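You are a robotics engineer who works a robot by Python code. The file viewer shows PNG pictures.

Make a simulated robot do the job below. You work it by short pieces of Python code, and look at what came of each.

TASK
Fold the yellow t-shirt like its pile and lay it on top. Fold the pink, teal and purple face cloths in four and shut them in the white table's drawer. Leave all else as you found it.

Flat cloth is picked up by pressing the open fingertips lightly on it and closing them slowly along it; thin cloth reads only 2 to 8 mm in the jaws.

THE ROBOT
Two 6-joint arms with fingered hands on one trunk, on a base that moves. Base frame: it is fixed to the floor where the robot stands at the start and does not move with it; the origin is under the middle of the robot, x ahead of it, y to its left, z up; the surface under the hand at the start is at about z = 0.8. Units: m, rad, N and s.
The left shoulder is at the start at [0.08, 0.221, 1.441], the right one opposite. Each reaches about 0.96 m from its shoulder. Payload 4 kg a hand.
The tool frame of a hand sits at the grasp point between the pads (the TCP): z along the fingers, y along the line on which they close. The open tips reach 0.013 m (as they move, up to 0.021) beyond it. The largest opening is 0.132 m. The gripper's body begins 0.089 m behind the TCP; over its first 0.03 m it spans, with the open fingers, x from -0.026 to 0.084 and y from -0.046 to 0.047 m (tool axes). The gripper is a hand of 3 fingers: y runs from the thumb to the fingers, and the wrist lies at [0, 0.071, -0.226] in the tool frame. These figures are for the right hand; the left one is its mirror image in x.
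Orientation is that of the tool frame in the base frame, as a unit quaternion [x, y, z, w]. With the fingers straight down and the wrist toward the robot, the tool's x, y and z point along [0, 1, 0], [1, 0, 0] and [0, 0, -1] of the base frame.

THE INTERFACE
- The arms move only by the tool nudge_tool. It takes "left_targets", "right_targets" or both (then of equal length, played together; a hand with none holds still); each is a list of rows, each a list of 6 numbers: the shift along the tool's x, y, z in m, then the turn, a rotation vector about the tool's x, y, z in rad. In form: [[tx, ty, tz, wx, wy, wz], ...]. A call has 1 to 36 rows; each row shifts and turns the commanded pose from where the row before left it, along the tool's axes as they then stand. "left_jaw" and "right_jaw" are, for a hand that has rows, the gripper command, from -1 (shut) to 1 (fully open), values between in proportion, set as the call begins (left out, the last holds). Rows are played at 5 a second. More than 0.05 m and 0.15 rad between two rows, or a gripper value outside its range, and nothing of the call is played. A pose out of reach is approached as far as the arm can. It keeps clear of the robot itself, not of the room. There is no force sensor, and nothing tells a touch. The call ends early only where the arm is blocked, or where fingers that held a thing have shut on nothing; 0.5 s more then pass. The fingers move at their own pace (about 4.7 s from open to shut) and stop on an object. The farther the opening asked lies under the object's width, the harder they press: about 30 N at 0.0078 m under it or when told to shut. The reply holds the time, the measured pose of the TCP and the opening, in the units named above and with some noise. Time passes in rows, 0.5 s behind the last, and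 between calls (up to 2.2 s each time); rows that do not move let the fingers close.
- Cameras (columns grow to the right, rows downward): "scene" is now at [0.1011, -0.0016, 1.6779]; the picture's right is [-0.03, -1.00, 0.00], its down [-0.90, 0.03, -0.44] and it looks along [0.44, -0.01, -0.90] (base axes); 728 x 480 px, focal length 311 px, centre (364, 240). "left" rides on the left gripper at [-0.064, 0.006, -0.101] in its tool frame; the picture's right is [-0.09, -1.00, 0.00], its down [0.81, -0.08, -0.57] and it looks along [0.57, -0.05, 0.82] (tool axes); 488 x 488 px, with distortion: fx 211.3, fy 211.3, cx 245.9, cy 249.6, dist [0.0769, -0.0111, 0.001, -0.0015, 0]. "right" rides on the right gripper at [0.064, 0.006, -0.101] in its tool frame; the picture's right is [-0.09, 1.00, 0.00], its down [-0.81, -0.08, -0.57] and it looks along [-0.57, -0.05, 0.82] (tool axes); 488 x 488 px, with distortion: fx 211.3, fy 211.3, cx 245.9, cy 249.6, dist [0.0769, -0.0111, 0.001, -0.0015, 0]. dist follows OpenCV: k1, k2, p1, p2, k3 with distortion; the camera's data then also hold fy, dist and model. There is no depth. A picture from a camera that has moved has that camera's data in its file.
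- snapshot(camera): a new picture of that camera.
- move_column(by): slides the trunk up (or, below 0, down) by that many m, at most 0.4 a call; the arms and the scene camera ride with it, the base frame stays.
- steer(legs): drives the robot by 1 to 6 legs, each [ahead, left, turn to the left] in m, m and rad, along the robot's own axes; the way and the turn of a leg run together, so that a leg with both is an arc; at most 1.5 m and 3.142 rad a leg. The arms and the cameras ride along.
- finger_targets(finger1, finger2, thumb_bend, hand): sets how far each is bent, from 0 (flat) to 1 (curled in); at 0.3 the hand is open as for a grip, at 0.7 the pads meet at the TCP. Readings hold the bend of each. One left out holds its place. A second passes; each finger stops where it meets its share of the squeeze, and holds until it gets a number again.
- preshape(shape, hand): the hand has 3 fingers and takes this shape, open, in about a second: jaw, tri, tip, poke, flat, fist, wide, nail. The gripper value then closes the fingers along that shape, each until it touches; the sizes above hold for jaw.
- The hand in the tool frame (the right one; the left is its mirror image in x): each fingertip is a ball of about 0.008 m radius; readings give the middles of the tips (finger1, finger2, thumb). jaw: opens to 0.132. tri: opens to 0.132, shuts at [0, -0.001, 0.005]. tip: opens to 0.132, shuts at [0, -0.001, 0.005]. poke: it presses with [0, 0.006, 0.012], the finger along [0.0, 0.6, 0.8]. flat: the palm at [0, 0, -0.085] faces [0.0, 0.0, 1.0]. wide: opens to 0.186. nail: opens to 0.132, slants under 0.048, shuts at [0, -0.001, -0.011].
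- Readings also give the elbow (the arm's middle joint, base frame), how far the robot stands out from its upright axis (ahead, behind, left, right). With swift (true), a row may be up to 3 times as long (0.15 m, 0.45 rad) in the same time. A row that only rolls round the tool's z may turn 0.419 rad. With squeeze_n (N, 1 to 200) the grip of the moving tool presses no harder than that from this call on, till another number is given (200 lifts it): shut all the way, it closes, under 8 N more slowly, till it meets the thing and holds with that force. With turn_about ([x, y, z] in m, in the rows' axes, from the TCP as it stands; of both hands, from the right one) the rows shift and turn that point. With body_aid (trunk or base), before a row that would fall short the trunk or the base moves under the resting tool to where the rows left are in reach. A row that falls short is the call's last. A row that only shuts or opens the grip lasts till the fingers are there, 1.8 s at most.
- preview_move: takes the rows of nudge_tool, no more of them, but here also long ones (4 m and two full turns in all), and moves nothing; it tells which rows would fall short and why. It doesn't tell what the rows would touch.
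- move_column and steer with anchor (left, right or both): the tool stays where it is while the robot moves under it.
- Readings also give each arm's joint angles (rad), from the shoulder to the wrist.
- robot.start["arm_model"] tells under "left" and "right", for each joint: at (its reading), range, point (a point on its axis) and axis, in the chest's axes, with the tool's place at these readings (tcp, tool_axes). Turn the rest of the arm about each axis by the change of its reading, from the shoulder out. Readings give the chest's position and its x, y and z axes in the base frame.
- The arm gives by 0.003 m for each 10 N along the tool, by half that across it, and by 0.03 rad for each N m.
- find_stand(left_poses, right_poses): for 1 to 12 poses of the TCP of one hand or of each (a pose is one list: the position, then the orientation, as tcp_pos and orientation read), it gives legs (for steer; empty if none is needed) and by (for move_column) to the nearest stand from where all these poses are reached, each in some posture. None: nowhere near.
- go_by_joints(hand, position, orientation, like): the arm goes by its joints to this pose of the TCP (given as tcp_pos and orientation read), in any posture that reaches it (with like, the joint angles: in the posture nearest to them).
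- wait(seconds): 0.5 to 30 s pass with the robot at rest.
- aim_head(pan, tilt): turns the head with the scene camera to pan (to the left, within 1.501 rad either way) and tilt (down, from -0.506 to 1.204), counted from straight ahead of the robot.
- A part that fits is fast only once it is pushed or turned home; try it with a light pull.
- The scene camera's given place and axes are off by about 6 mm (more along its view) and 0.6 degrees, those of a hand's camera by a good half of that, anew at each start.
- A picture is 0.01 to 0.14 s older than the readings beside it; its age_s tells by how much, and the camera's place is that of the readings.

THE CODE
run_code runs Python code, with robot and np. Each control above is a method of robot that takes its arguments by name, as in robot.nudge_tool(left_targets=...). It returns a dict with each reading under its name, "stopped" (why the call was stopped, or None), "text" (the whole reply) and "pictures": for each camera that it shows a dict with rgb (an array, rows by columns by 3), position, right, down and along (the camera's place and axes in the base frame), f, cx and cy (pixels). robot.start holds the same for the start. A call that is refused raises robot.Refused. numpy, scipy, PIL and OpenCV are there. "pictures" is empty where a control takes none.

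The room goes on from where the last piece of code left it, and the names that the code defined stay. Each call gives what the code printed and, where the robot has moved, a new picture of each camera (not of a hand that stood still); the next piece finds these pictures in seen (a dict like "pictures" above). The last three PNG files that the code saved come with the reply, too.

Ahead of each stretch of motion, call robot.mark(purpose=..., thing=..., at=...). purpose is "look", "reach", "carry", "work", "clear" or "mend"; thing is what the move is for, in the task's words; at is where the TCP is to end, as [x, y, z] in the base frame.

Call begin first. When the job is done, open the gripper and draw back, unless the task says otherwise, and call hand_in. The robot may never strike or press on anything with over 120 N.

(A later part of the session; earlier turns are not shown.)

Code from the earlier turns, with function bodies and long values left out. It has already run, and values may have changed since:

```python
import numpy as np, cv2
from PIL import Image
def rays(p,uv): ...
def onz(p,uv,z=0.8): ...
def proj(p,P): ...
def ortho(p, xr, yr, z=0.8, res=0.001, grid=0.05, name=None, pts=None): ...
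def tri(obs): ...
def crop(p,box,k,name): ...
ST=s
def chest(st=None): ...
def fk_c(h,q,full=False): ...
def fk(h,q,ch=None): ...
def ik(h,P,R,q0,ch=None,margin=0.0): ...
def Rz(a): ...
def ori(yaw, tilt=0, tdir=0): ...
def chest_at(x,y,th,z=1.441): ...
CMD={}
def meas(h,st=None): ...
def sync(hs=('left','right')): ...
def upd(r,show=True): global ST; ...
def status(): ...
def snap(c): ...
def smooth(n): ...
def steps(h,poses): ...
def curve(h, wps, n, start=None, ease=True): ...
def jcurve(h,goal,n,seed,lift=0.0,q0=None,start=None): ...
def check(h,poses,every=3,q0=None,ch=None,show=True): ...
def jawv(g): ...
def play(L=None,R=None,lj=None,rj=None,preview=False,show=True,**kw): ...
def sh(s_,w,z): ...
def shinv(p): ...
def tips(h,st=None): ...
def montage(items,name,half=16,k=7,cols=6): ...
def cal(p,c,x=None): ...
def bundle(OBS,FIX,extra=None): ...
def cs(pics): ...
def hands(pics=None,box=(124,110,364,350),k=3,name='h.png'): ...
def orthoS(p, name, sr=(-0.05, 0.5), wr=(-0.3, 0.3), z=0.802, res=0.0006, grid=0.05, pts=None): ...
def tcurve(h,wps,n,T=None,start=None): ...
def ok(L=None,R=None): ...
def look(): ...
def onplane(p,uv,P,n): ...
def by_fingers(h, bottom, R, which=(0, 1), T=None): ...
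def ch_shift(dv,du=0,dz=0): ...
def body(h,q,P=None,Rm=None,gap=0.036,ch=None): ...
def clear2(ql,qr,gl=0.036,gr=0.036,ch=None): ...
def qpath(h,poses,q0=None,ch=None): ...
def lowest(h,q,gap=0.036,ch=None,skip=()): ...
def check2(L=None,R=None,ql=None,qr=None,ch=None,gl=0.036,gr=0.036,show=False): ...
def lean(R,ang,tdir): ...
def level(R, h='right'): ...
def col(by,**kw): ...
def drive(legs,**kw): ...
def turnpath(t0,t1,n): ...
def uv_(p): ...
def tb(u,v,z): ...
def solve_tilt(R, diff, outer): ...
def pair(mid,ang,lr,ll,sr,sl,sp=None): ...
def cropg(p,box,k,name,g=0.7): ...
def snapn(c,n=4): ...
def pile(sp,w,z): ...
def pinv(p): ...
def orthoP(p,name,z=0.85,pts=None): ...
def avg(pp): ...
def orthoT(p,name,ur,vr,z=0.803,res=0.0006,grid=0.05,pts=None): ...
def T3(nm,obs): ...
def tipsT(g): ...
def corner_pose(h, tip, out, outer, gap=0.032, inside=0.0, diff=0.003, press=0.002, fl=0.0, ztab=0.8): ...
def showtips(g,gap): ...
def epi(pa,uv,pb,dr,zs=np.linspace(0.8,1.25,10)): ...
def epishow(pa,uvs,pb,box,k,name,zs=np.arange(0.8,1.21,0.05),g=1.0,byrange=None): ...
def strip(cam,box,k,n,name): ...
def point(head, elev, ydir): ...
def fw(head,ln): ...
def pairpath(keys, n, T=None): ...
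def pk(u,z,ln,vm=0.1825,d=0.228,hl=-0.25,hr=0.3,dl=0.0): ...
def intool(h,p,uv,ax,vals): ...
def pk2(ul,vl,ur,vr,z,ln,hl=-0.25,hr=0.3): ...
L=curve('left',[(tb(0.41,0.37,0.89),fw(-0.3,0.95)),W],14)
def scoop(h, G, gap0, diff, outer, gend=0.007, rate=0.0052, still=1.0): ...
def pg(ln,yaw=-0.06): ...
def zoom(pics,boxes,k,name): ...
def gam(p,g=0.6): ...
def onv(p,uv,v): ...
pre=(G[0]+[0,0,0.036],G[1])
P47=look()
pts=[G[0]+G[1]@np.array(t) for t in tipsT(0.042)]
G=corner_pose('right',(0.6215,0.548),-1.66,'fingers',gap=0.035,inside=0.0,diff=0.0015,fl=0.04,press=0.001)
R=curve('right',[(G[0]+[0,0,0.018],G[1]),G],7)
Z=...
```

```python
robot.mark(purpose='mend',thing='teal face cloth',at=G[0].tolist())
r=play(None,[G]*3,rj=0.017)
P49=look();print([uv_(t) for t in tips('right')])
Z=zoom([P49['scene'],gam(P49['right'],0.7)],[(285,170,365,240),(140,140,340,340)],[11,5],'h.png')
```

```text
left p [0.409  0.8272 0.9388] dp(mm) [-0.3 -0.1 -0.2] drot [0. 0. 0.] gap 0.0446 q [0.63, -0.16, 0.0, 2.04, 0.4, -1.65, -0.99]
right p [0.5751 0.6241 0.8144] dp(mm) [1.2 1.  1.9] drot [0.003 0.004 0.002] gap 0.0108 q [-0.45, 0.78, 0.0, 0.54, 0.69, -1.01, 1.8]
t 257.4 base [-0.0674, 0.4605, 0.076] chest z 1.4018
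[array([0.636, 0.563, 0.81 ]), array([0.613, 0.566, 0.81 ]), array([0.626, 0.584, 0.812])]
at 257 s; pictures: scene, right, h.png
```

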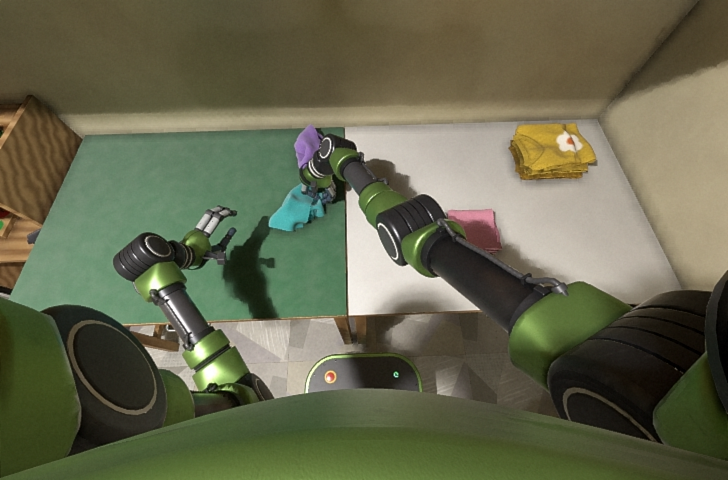

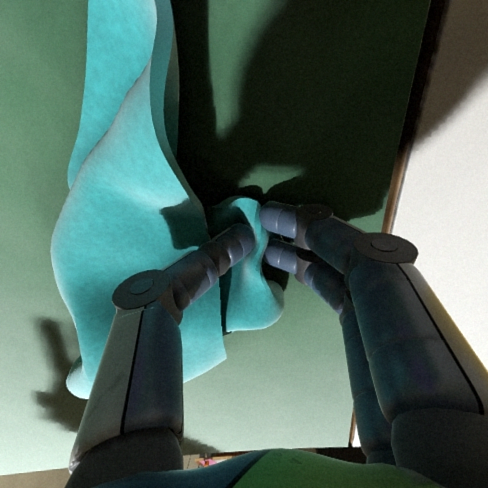

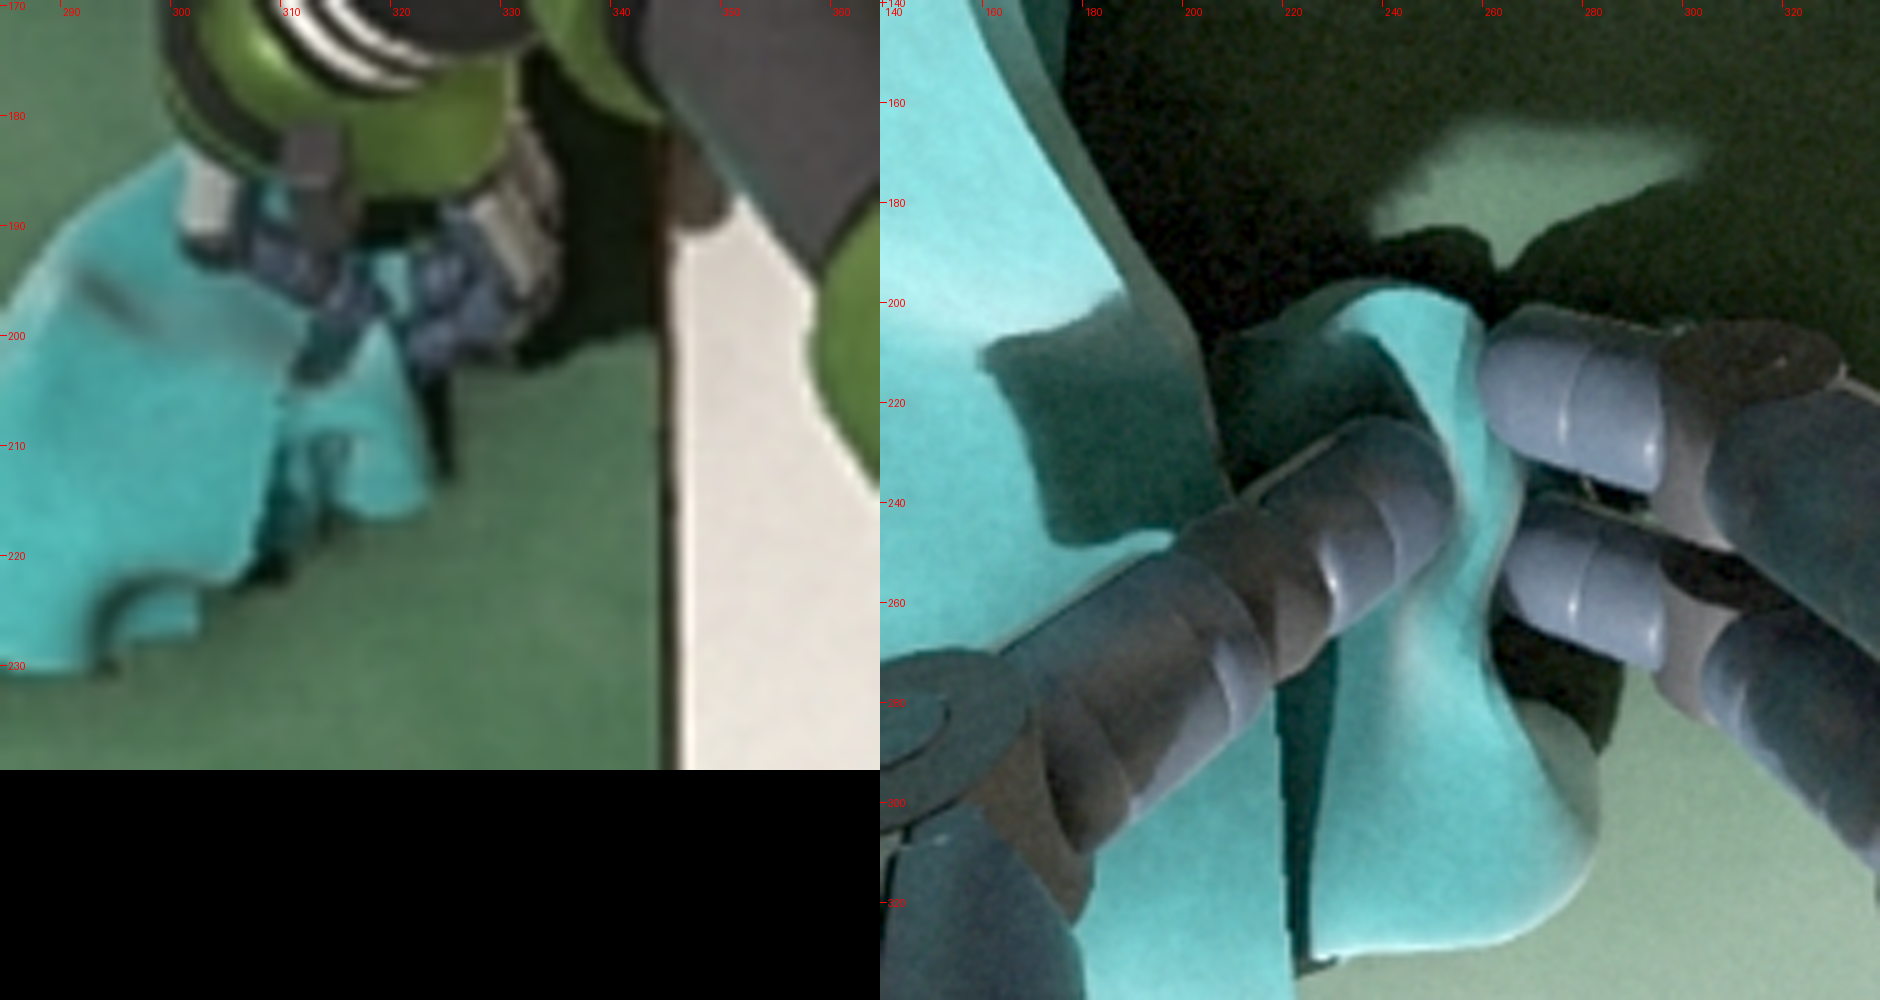

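```python
r=play(None,[G]*2,rj=0);print(ST['right_fingertips'])
H=(tb(0.58,0.42,1.19),ori(0.25,1.35,0.25))
qH,e=ik('right',H[0],H[1],[-0.37,0.2,0,2.3,-0.1,-1.9,0.1])
k1=(G[0]+tb(-0.005,-0.01,0.06),G[1]);q1,_=ik('right',k1[0],k1[1],ST['right_joint angles'])
R=curve('right',[k1],5,ease=False)+jcurve('right',H,22,qH,q0=q1,start=k1)
WL=(tb(0.47,0.665,0.975),point(-0.95,-0.08,[1,0.5,0]))
L=[CMD['left']]*10+jcurve('left',WL,17,[0.3,0.1,0,1.5,1.4,-1.8,0])
check2(L,R,gl=0.045,gr=0.008)
print([uv_(p).tolist() for p,_ in R[::4]])
if ST['right_finger_gap']>0.003 and ok(L,R):
    robot.mark(purpose='carry',thing='teal face cloth',at=H[0].tolist())
    r=play(L,R)
    P50=look()
    Z=zoom([P50['scene']],[(260,90,470,260)],[6],'s.png')
    hands(P50,(0,0,488,488),2,'h.png')
```

```text
left p [0.4092 0.8272 0.9388] dp(mm) [-0.1 -0.1 -0.2] drot [0. 0. 0.] gap 0.0446 q [0.63, -0.16, 0.0, 2.04, 0.4, -1.65, -0.99]
right p [0.575  0.6238 0.8138] dp(mm) [1.1 0.7 1.3] drot [0.001 0.004 0.002] gap 0.0086 q [-0.45, 0.78, 0.0, 0.53, 0.69, -1.01, 1.8]
t 258.2 base [-0.0674, 0.4605, 0.076] chest z 1.4017
[[0.0123, 0.0073, 0.0039], [-0.0124, 0.0088, 0.003], [0.0004, -0.0067, 0.001]]
Traceback (most recent call last):
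  File "code102", line 7, in <module>
    L=[CMD['left']]*10+jcurve('left',WL,17,[0.3,0.1,0,1.5,1.4,-1.8,0])
                       ~~~~~~^^^^^^^^^^^^^^^^^^^^^^^^^^^^^^^^^^^^^^^^^
  File "code9", line 25, in jcurve
    assert e<0.003,('ik',h,e,q1)
           ^^^^^^^
AssertionError: ('ik', 'left', np.float64(0.04639743227642193), array([ 0.4834, -0.0263,  0.    ,  1.6053,  1.4939, -2.0071,  0.0101]))
at 258 s; pictures: scene
```

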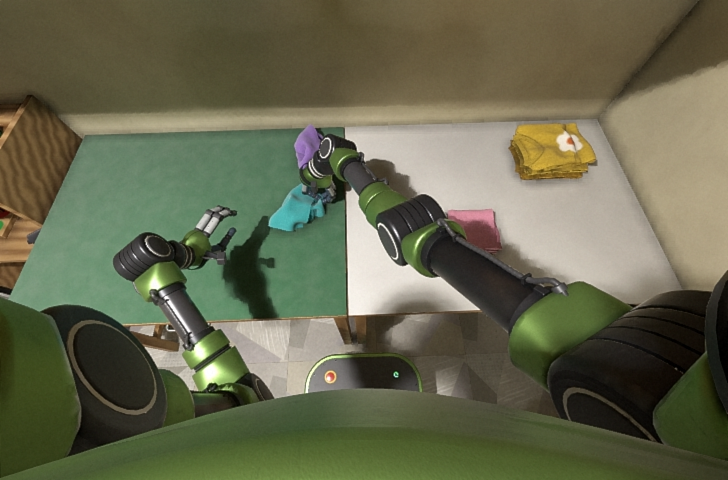

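```python
WL=(tb(0.47,0.63,0.975),point(-0.75,-0.08,[1,0.5,0]))
L=[CMD['left']]*10+jcurve('left',WL,17,[0.3,0.1,0,1.5,1.4,-1.8,0])
check2(L,R,gl=0.045,gr=0.008)
print([uv_(p).tolist() for p,_ in R[::4]])
if ok(L,R):
    robot.mark(purpose='carry',thing='teal face cloth',at=H[0].tolist())
    r=play(L,R)
    P50=look()
    Z=zoom([P50['scene']],[(260,90,470,260)],[6],'s.png')
    hands(P50,(0,0,488,488),2,'h.png')
```

```text
left err 0.0mm@23 dq 0.08 margin 0.08(j5) low (0.896, 'finger') umax 0.521 vmin 0.596 top 0.00 end [0.48, -0.12, 0.0, 1.71, 1.49, -1.92, 0.02]
right err 0.0mm@20 dq 0.10 margin 0.11(j5) low (0.811, 'tip') umax 0.702 vmin 0.171 top 1.29 end [-0.42, 0.25, 0.0, 2.28, -0.16, -1.9, 0.15]
clearance (0.191, 'tip', 'palm') @ 1
[[0.623, 0.571, 0.824], [0.619, 0.563, 0.872], [0.646, 0.542, 0.904], [0.673, 0.512, 0.971], [0.672, 0.485, 1.048], [0.642, 0.457, 1.123], [0.591, 0.426, 1.181]]
every row is in reach
left fingertips at the last pose, as now bent (base frame): [[0.439, 0.687, 0.987], [0.438, 0.689, 0.963], [0.399, 0.64, 0.973]]
right fingertips at the last pose, as now bent (base frame): [[0.546, 0.478, 1.195], [0.552, 0.455, 1.196], [0.544, 0.465, 1.182]]
left p [0.4161 0.6668 0.9746] dp(mm) [-0.1  0.  -0.4] drot [ 0.003 -0.003  0.   ] gap 0.0446 q [0.48, -0.13, 0.0, 1.73, 1.49, -1.93, 0.02]
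right p [0.5445 0.4651 1.189 ] dp(mm) [ 1.3 -1.5 -1. ] drot [0.005 0.001 0.007] gap 0.0079 q [-0.42, 0.25, 0.0, 2.3, -0.15, -1.9, 0.15]
t 264.0 base [-0.0674, 0.4605, 0.076] chest z 1.4017
at 264 s; pictures: scene, right, left, s.png, h.png
```

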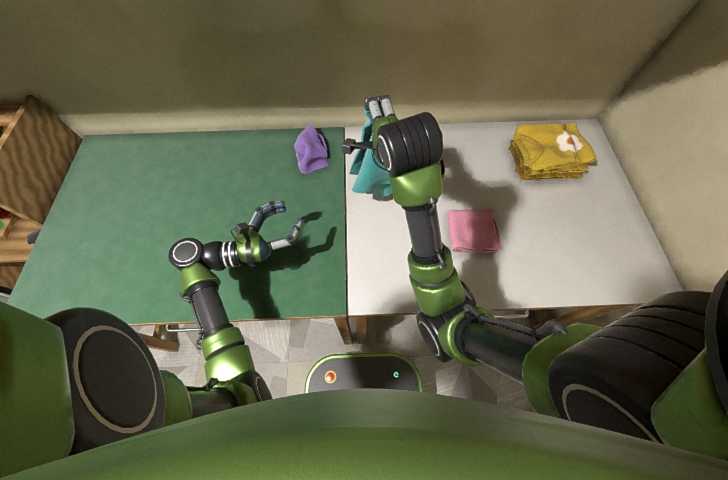

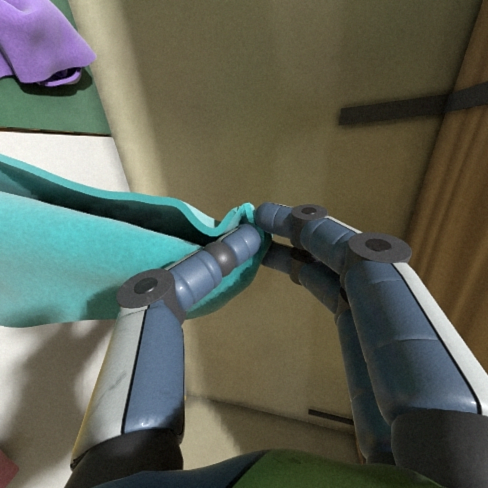

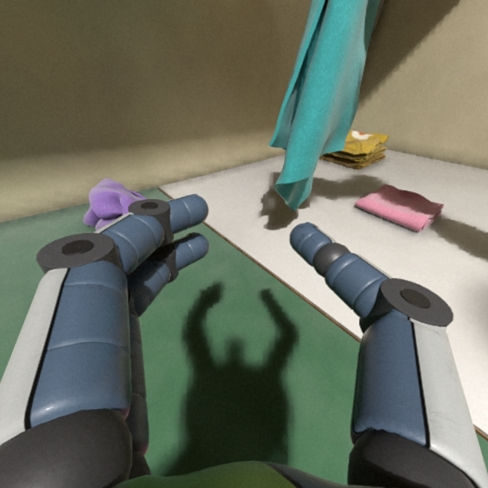

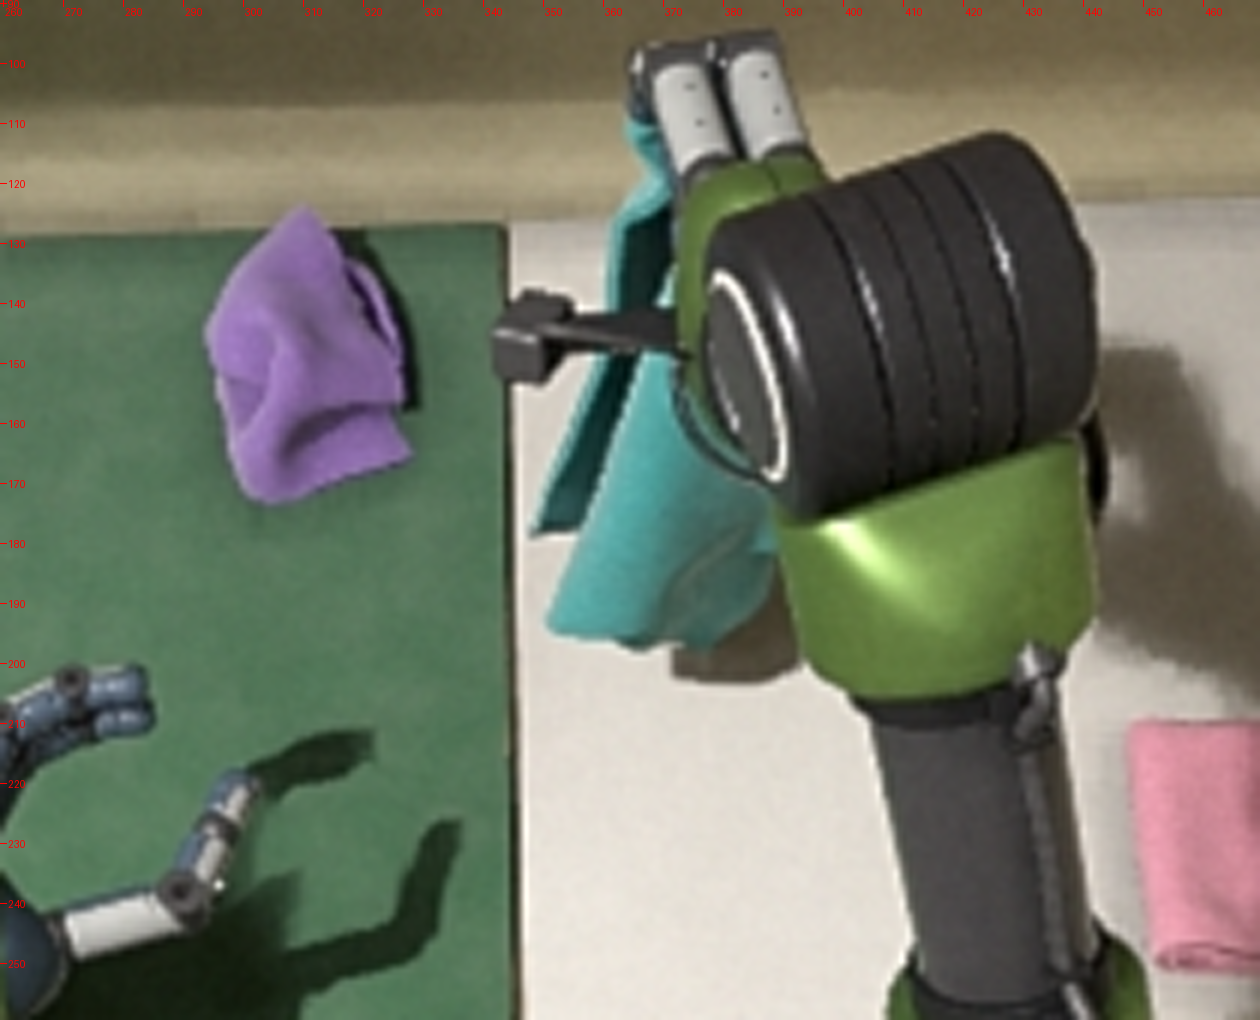

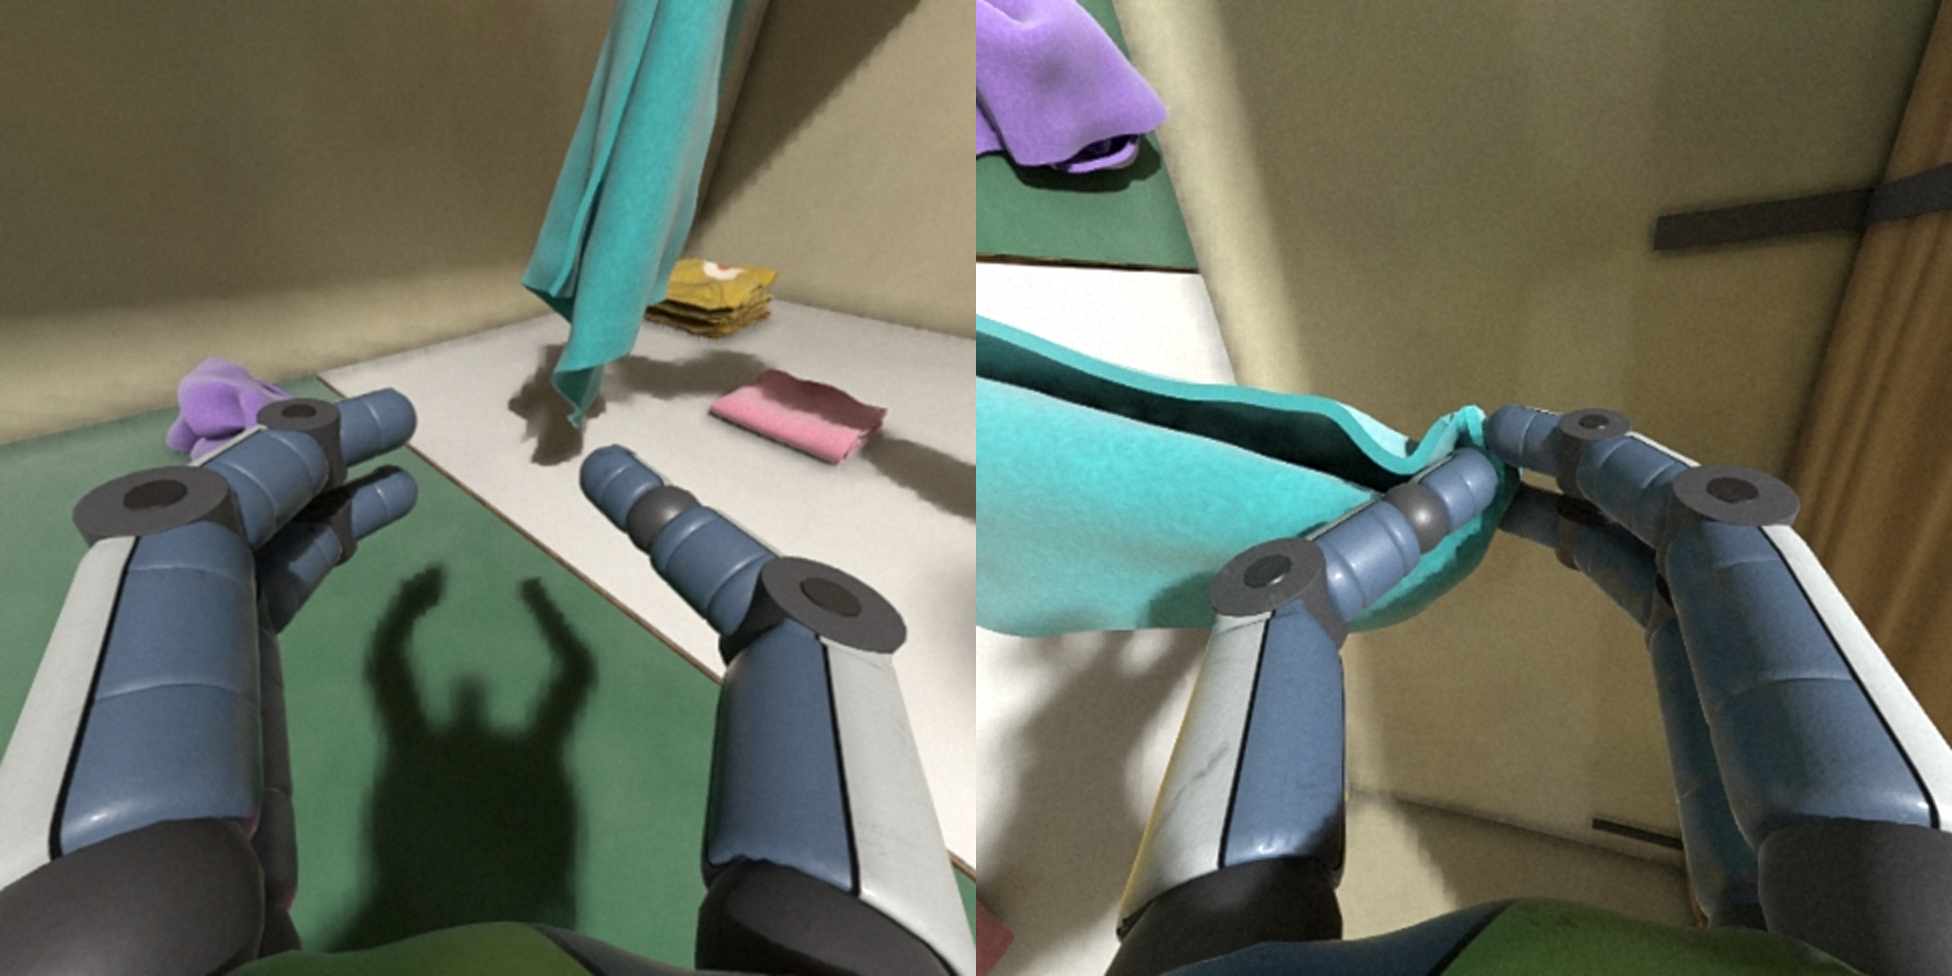

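```python
upd(robot.wait(seconds=1.0),False)
P51=look()
Z=zoom([P51['scene'],gam(P51['left'],0.8)],[(335,130,405,210),(235,60,365,225)],[12,6],'h.png')
Z0=zoom([P50['scene'],gam(P50['left'],0.8)],[(335,130,405,210),(235,60,365,225)],[6,3],'s.png')
```

```text
at 268 s; pictures: scene, h.png, s.png
```

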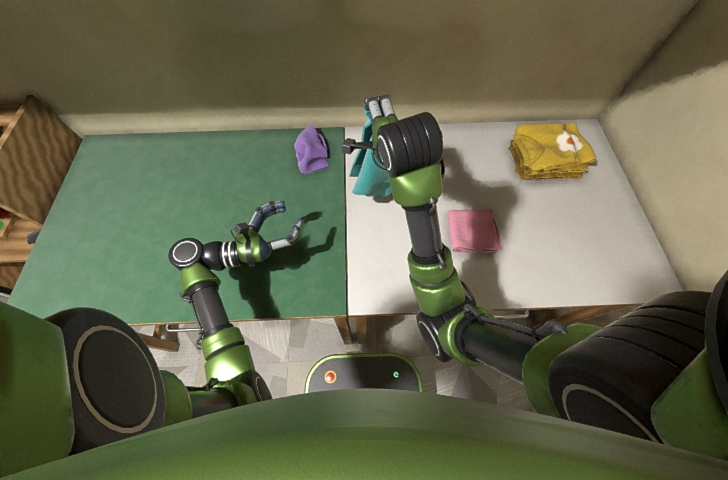

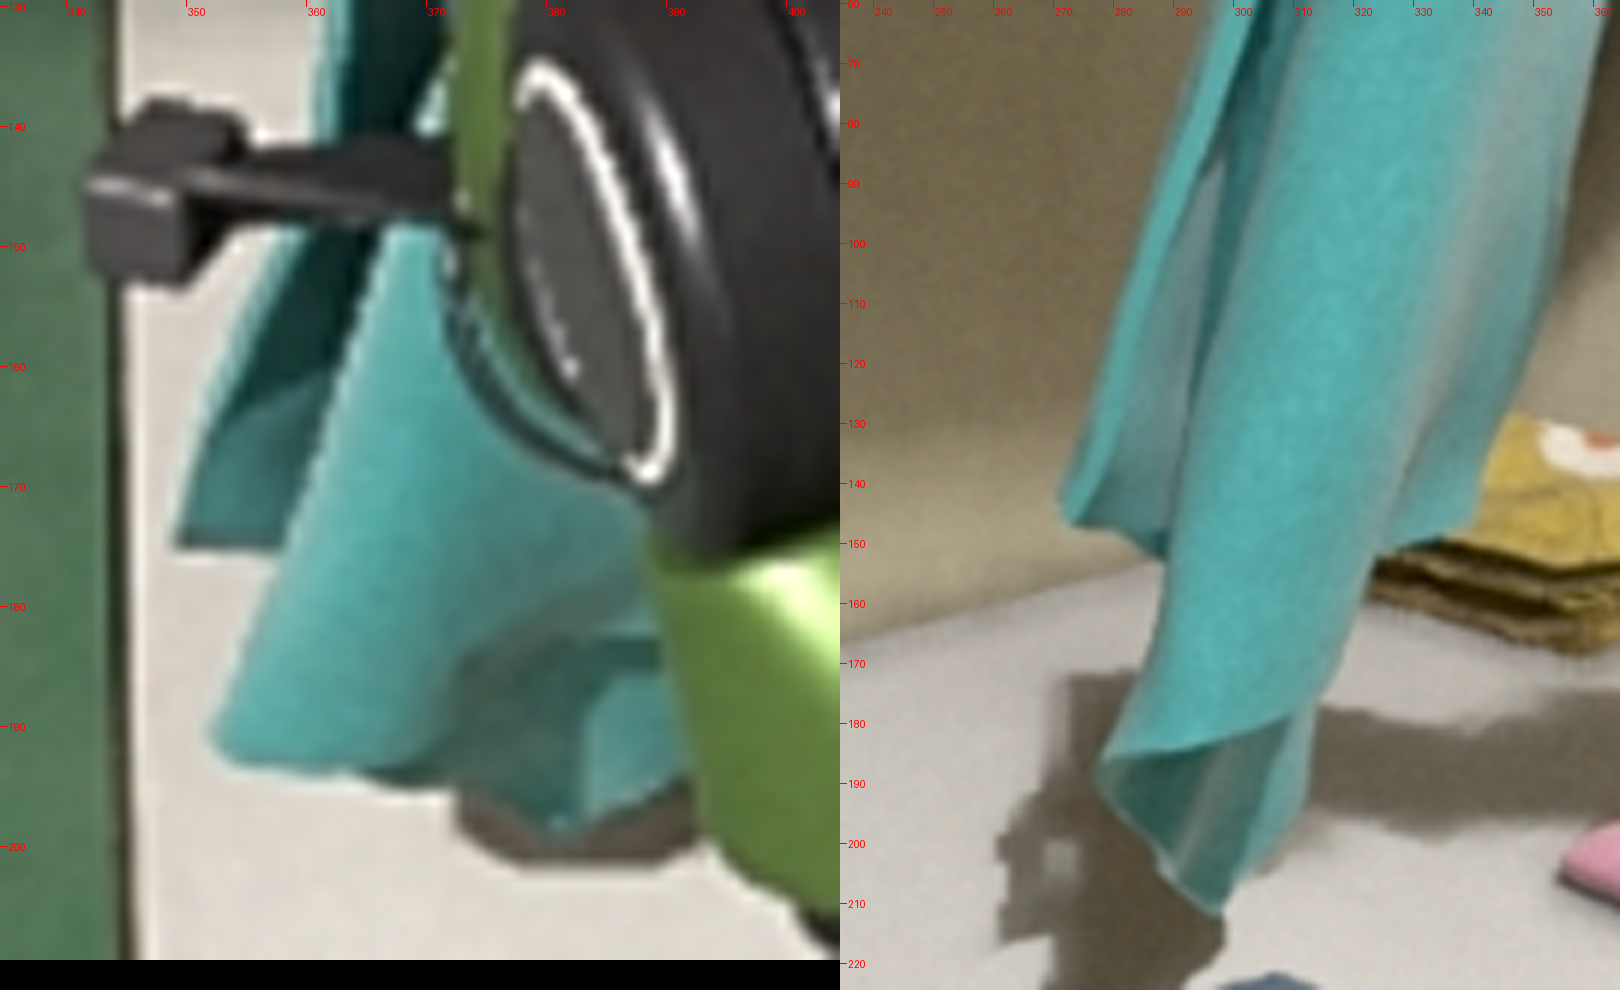

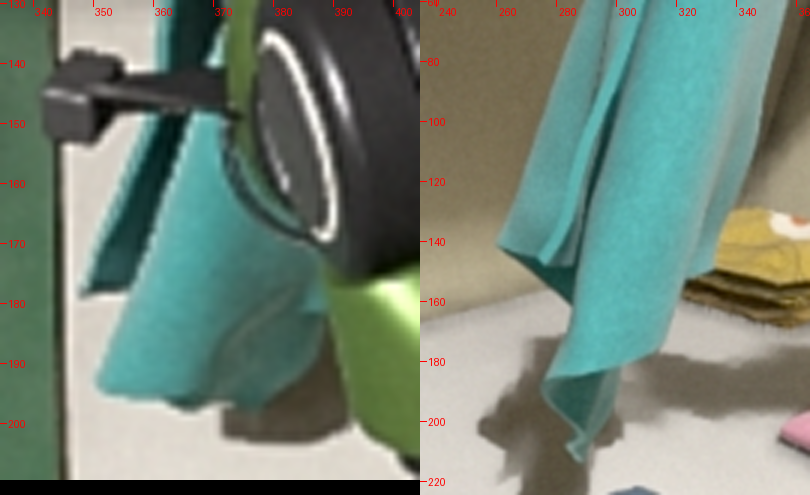

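```python
Xc=T3('corner',[Z(178,548),Z(1068,524)])
Xn=T3('near cone',[Z(212,745),Z(1098,765)])
Xo=T3('bottom',[Z(560,832),Z(1218,912)])
for X,Y in ((215,420),(270,280),(320,130)):
    pa,uv=Z(X,Y);best=[]
    for t in np.linspace(0,1,200):
        pb,uw=Z(1075+(1232-1075)*t,490+(0-490)*t);P_,e=tri([(pa,uv),(pb,uw)]);best.append((np.abs(e).sum(),uv_(P_).tolist()))
    print('edge',min(best))
pa,uv=Z(275,550);best=[]
for t in np.linspace(0,1,100):
    pb,uw=Z(1075+(1165-1075)*t,525+(558-525)*t);P_,e=tri([(pa,uv),(pb,uw)]);best.append((np.abs(e).sum(),uv_(P_).tolist()))
print('bottom edge',min(best))
P52=look()
Z2=zoom([P52['scene'],gam(P52['left'],0.8)],[(335,130,405,210),(235,60,365,225)],[12,6],'h.png')
```

```text
corner [0.59  0.478 0.973] [[-0.3, -0.5], [0.9, 0.9]]
near cone [0.574 0.473 0.925] [[-0.5, -1.4], [2.1, 2.1]]
bottom [0.59  0.386 0.853] [[-0.0, -0.0], [0.0, 0.0]]
edge (np.float64(0.0), [0.59, 0.468, 1.014])
edge (np.float64(3.8), [0.592, 0.454, 1.052])
edge (np.float64(23.200000000000003), [0.614, 0.438, 1.059])
bottom edge (np.float64(0.0), [0.592, 0.456, 0.966])
at 270 s; pictures: h.png
```

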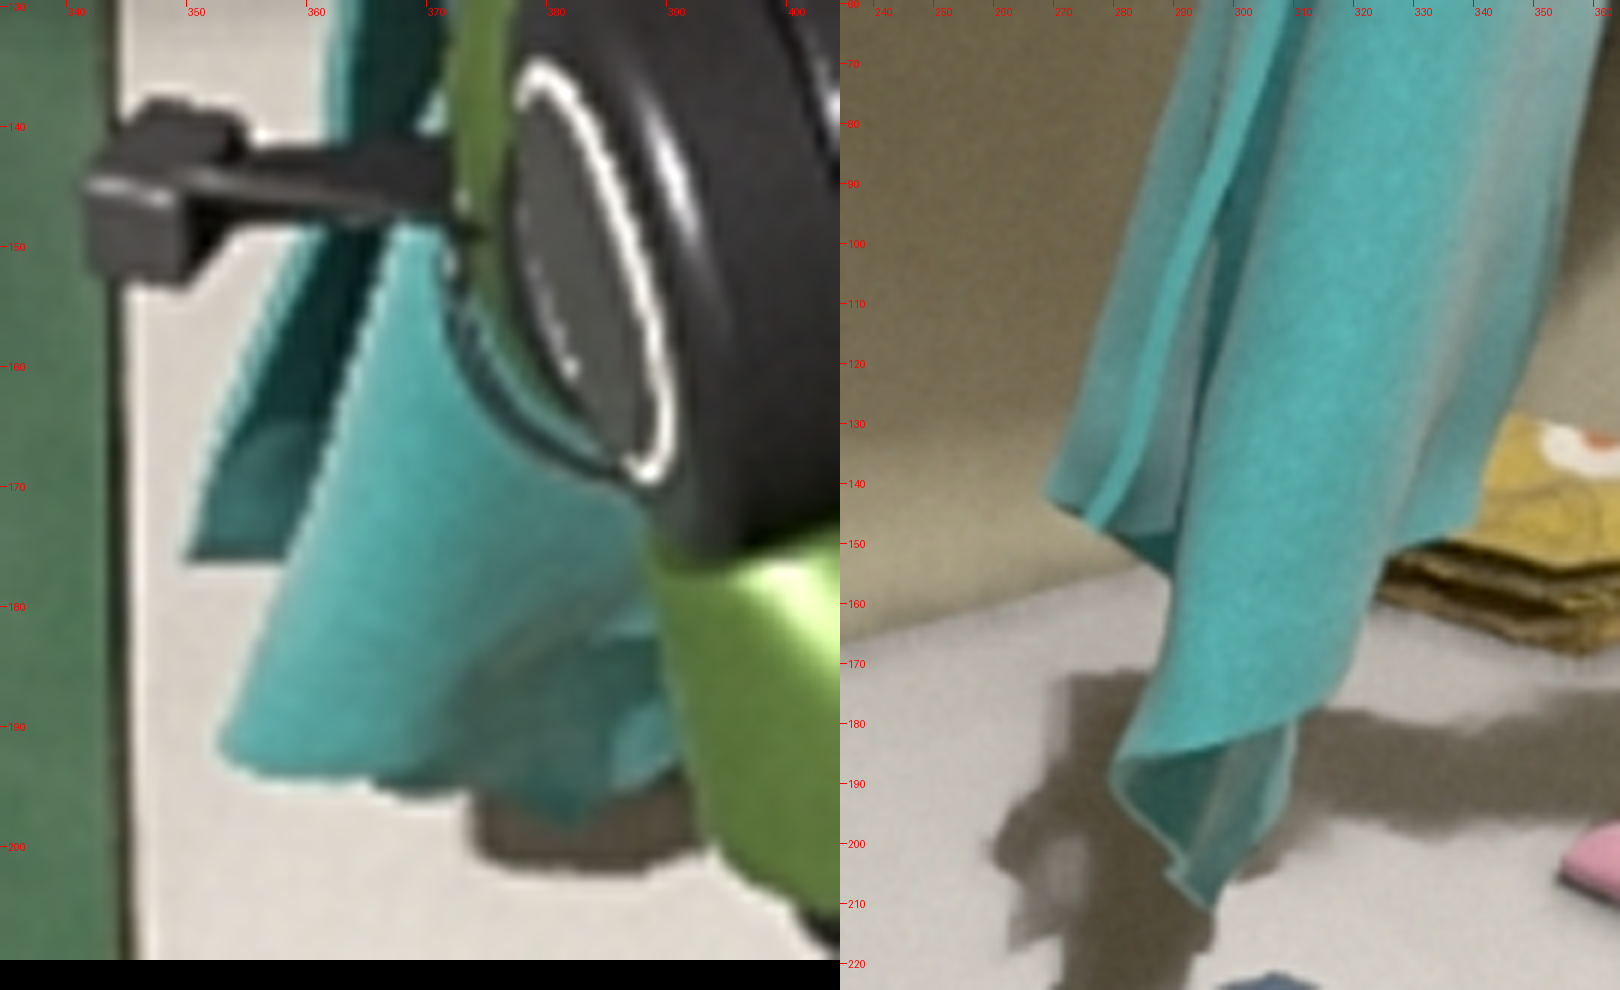

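```python
sync(('left',))
hd=-1.08;RL=point(hd,-0.08,[1,0.5,0])
pin=tb(0.596,0.456,0.992)
tcp=pin-RL[:,2]*0.005+RL[:,1]*0.004
pre=(tcp-RL[:,2]*0.045,RL)
L=curve('left',[pre],11);check2(L+curve('left',[(tcp,RL)],4,start=pre),None,gl=0.03,gr=0.008)
if ok(L):
    robot.mark(purpose='reach',thing='teal face cloth',at=tcp.tolist())
    r=play(L,None,lj=0.028)
    P53=look()
    Z=zoom([P53['scene'],gam(P53['left'],0.8)],[(315,140,395,220),(150,80,340,290)],[11,5],'h.png')
```

```text
left err 0.0mm@11 dq 0.06 margin 0.09(j5) low (0.937, 'wrist') umax 0.632 vmin 0.439 top 1.09 end [0.03, 0.33, 0.0, 1.2, 1.5, -1.8, -0.0]
clearance (0.143, 'cam', 'finger') @ 14
every row is in reach
left fingertips at the last pose, as now bent (base frame): [[0.56, 0.56, 1.008], [0.559, 0.561, 0.984], [0.507, 0.528, 0.996]]
left p [0.5323 0.5488 0.9967] dp(mm) [-0.1  0.9  0.7] drot [-0.002  0.003 -0.003] gap 0.0277 q [0.12, 0.26, 0.0, 1.32, 1.51, -1.89, 0.04]
right p [0.5441 0.4646 1.1891] dp(mm) [ 0.9 -2.  -0.9] drot [ 0.007 -0.001  0.004] gap 0.0079 q [-0.42, 0.24, 0.0, 2.3, -0.15, -1.9, 0.15]
t 272.8 base [-0.0674, 0.4605, 0.076] chest z 1.4017
at 273 s; pictures: scene, left, h.png
```

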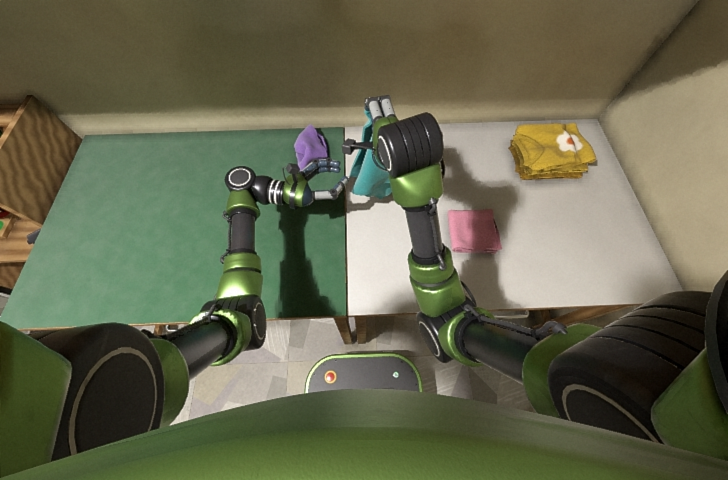

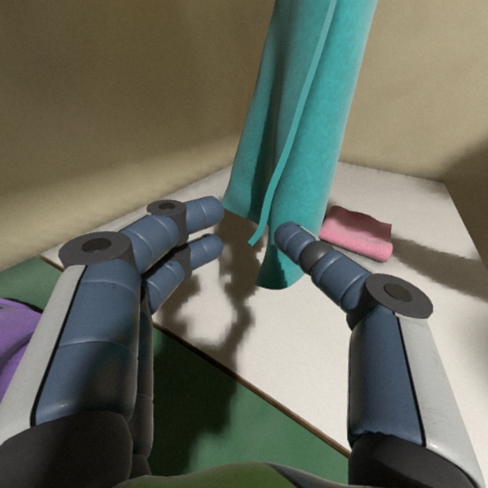

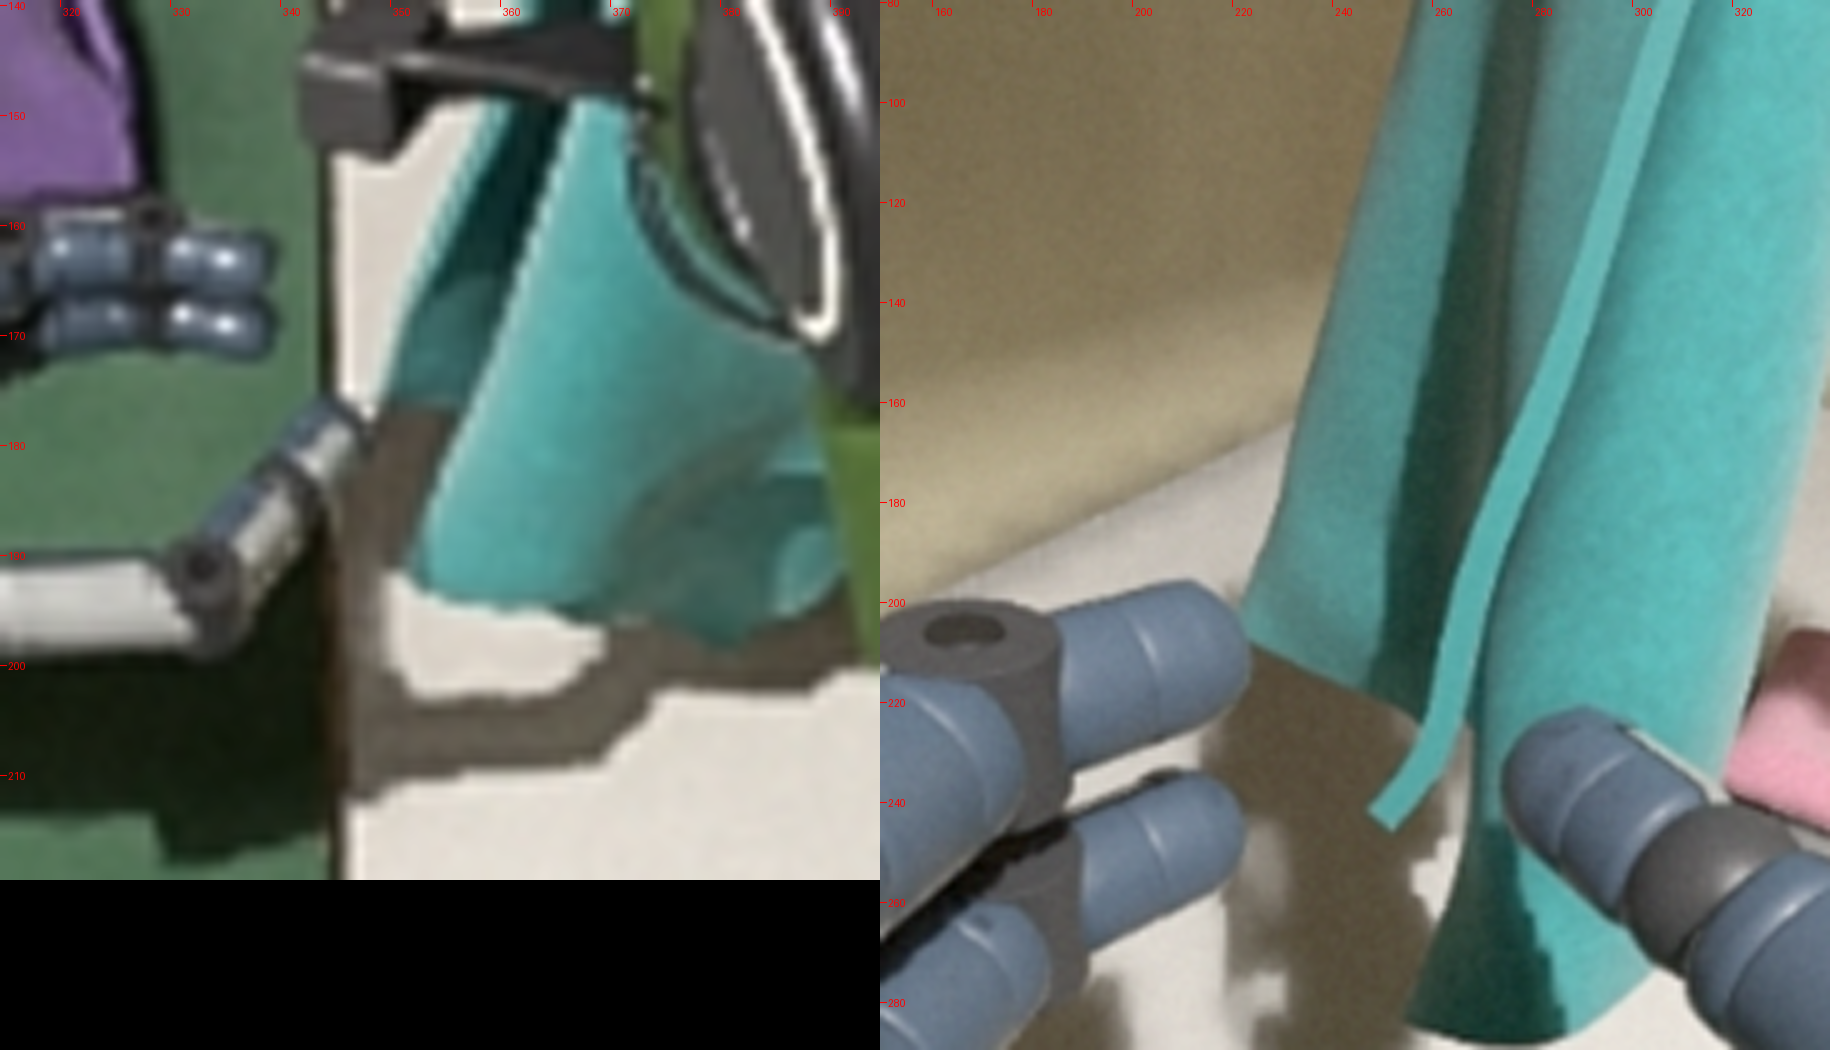

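```python
P54=look();ims=[]
for c in ('scene','left','right'):
    orthoT(gam(P54[c],0.8),'t.png',(0.53,0.67),(0.39,0.52),z=0.988,res=0.00022,grid=0.02);ims.append(np.array(Image.open('t.png').convert('RGB')))
Image.fromarray(np.hstack(ims)).save('o.png')
Z=zoom([P54['scene'],gam(P54['left'],0.8)],[(315,140,395,220),(150,80,340,290)],[11,5],'h.png')
print([uv_(t) for t in tips('left')])
```

```text
[array([0.597, 0.508, 1.009]), array([0.598, 0.509, 0.984]), array([0.558, 0.489, 0.996])]
at 273 s; pictures: t.png, o.png, h.png
```

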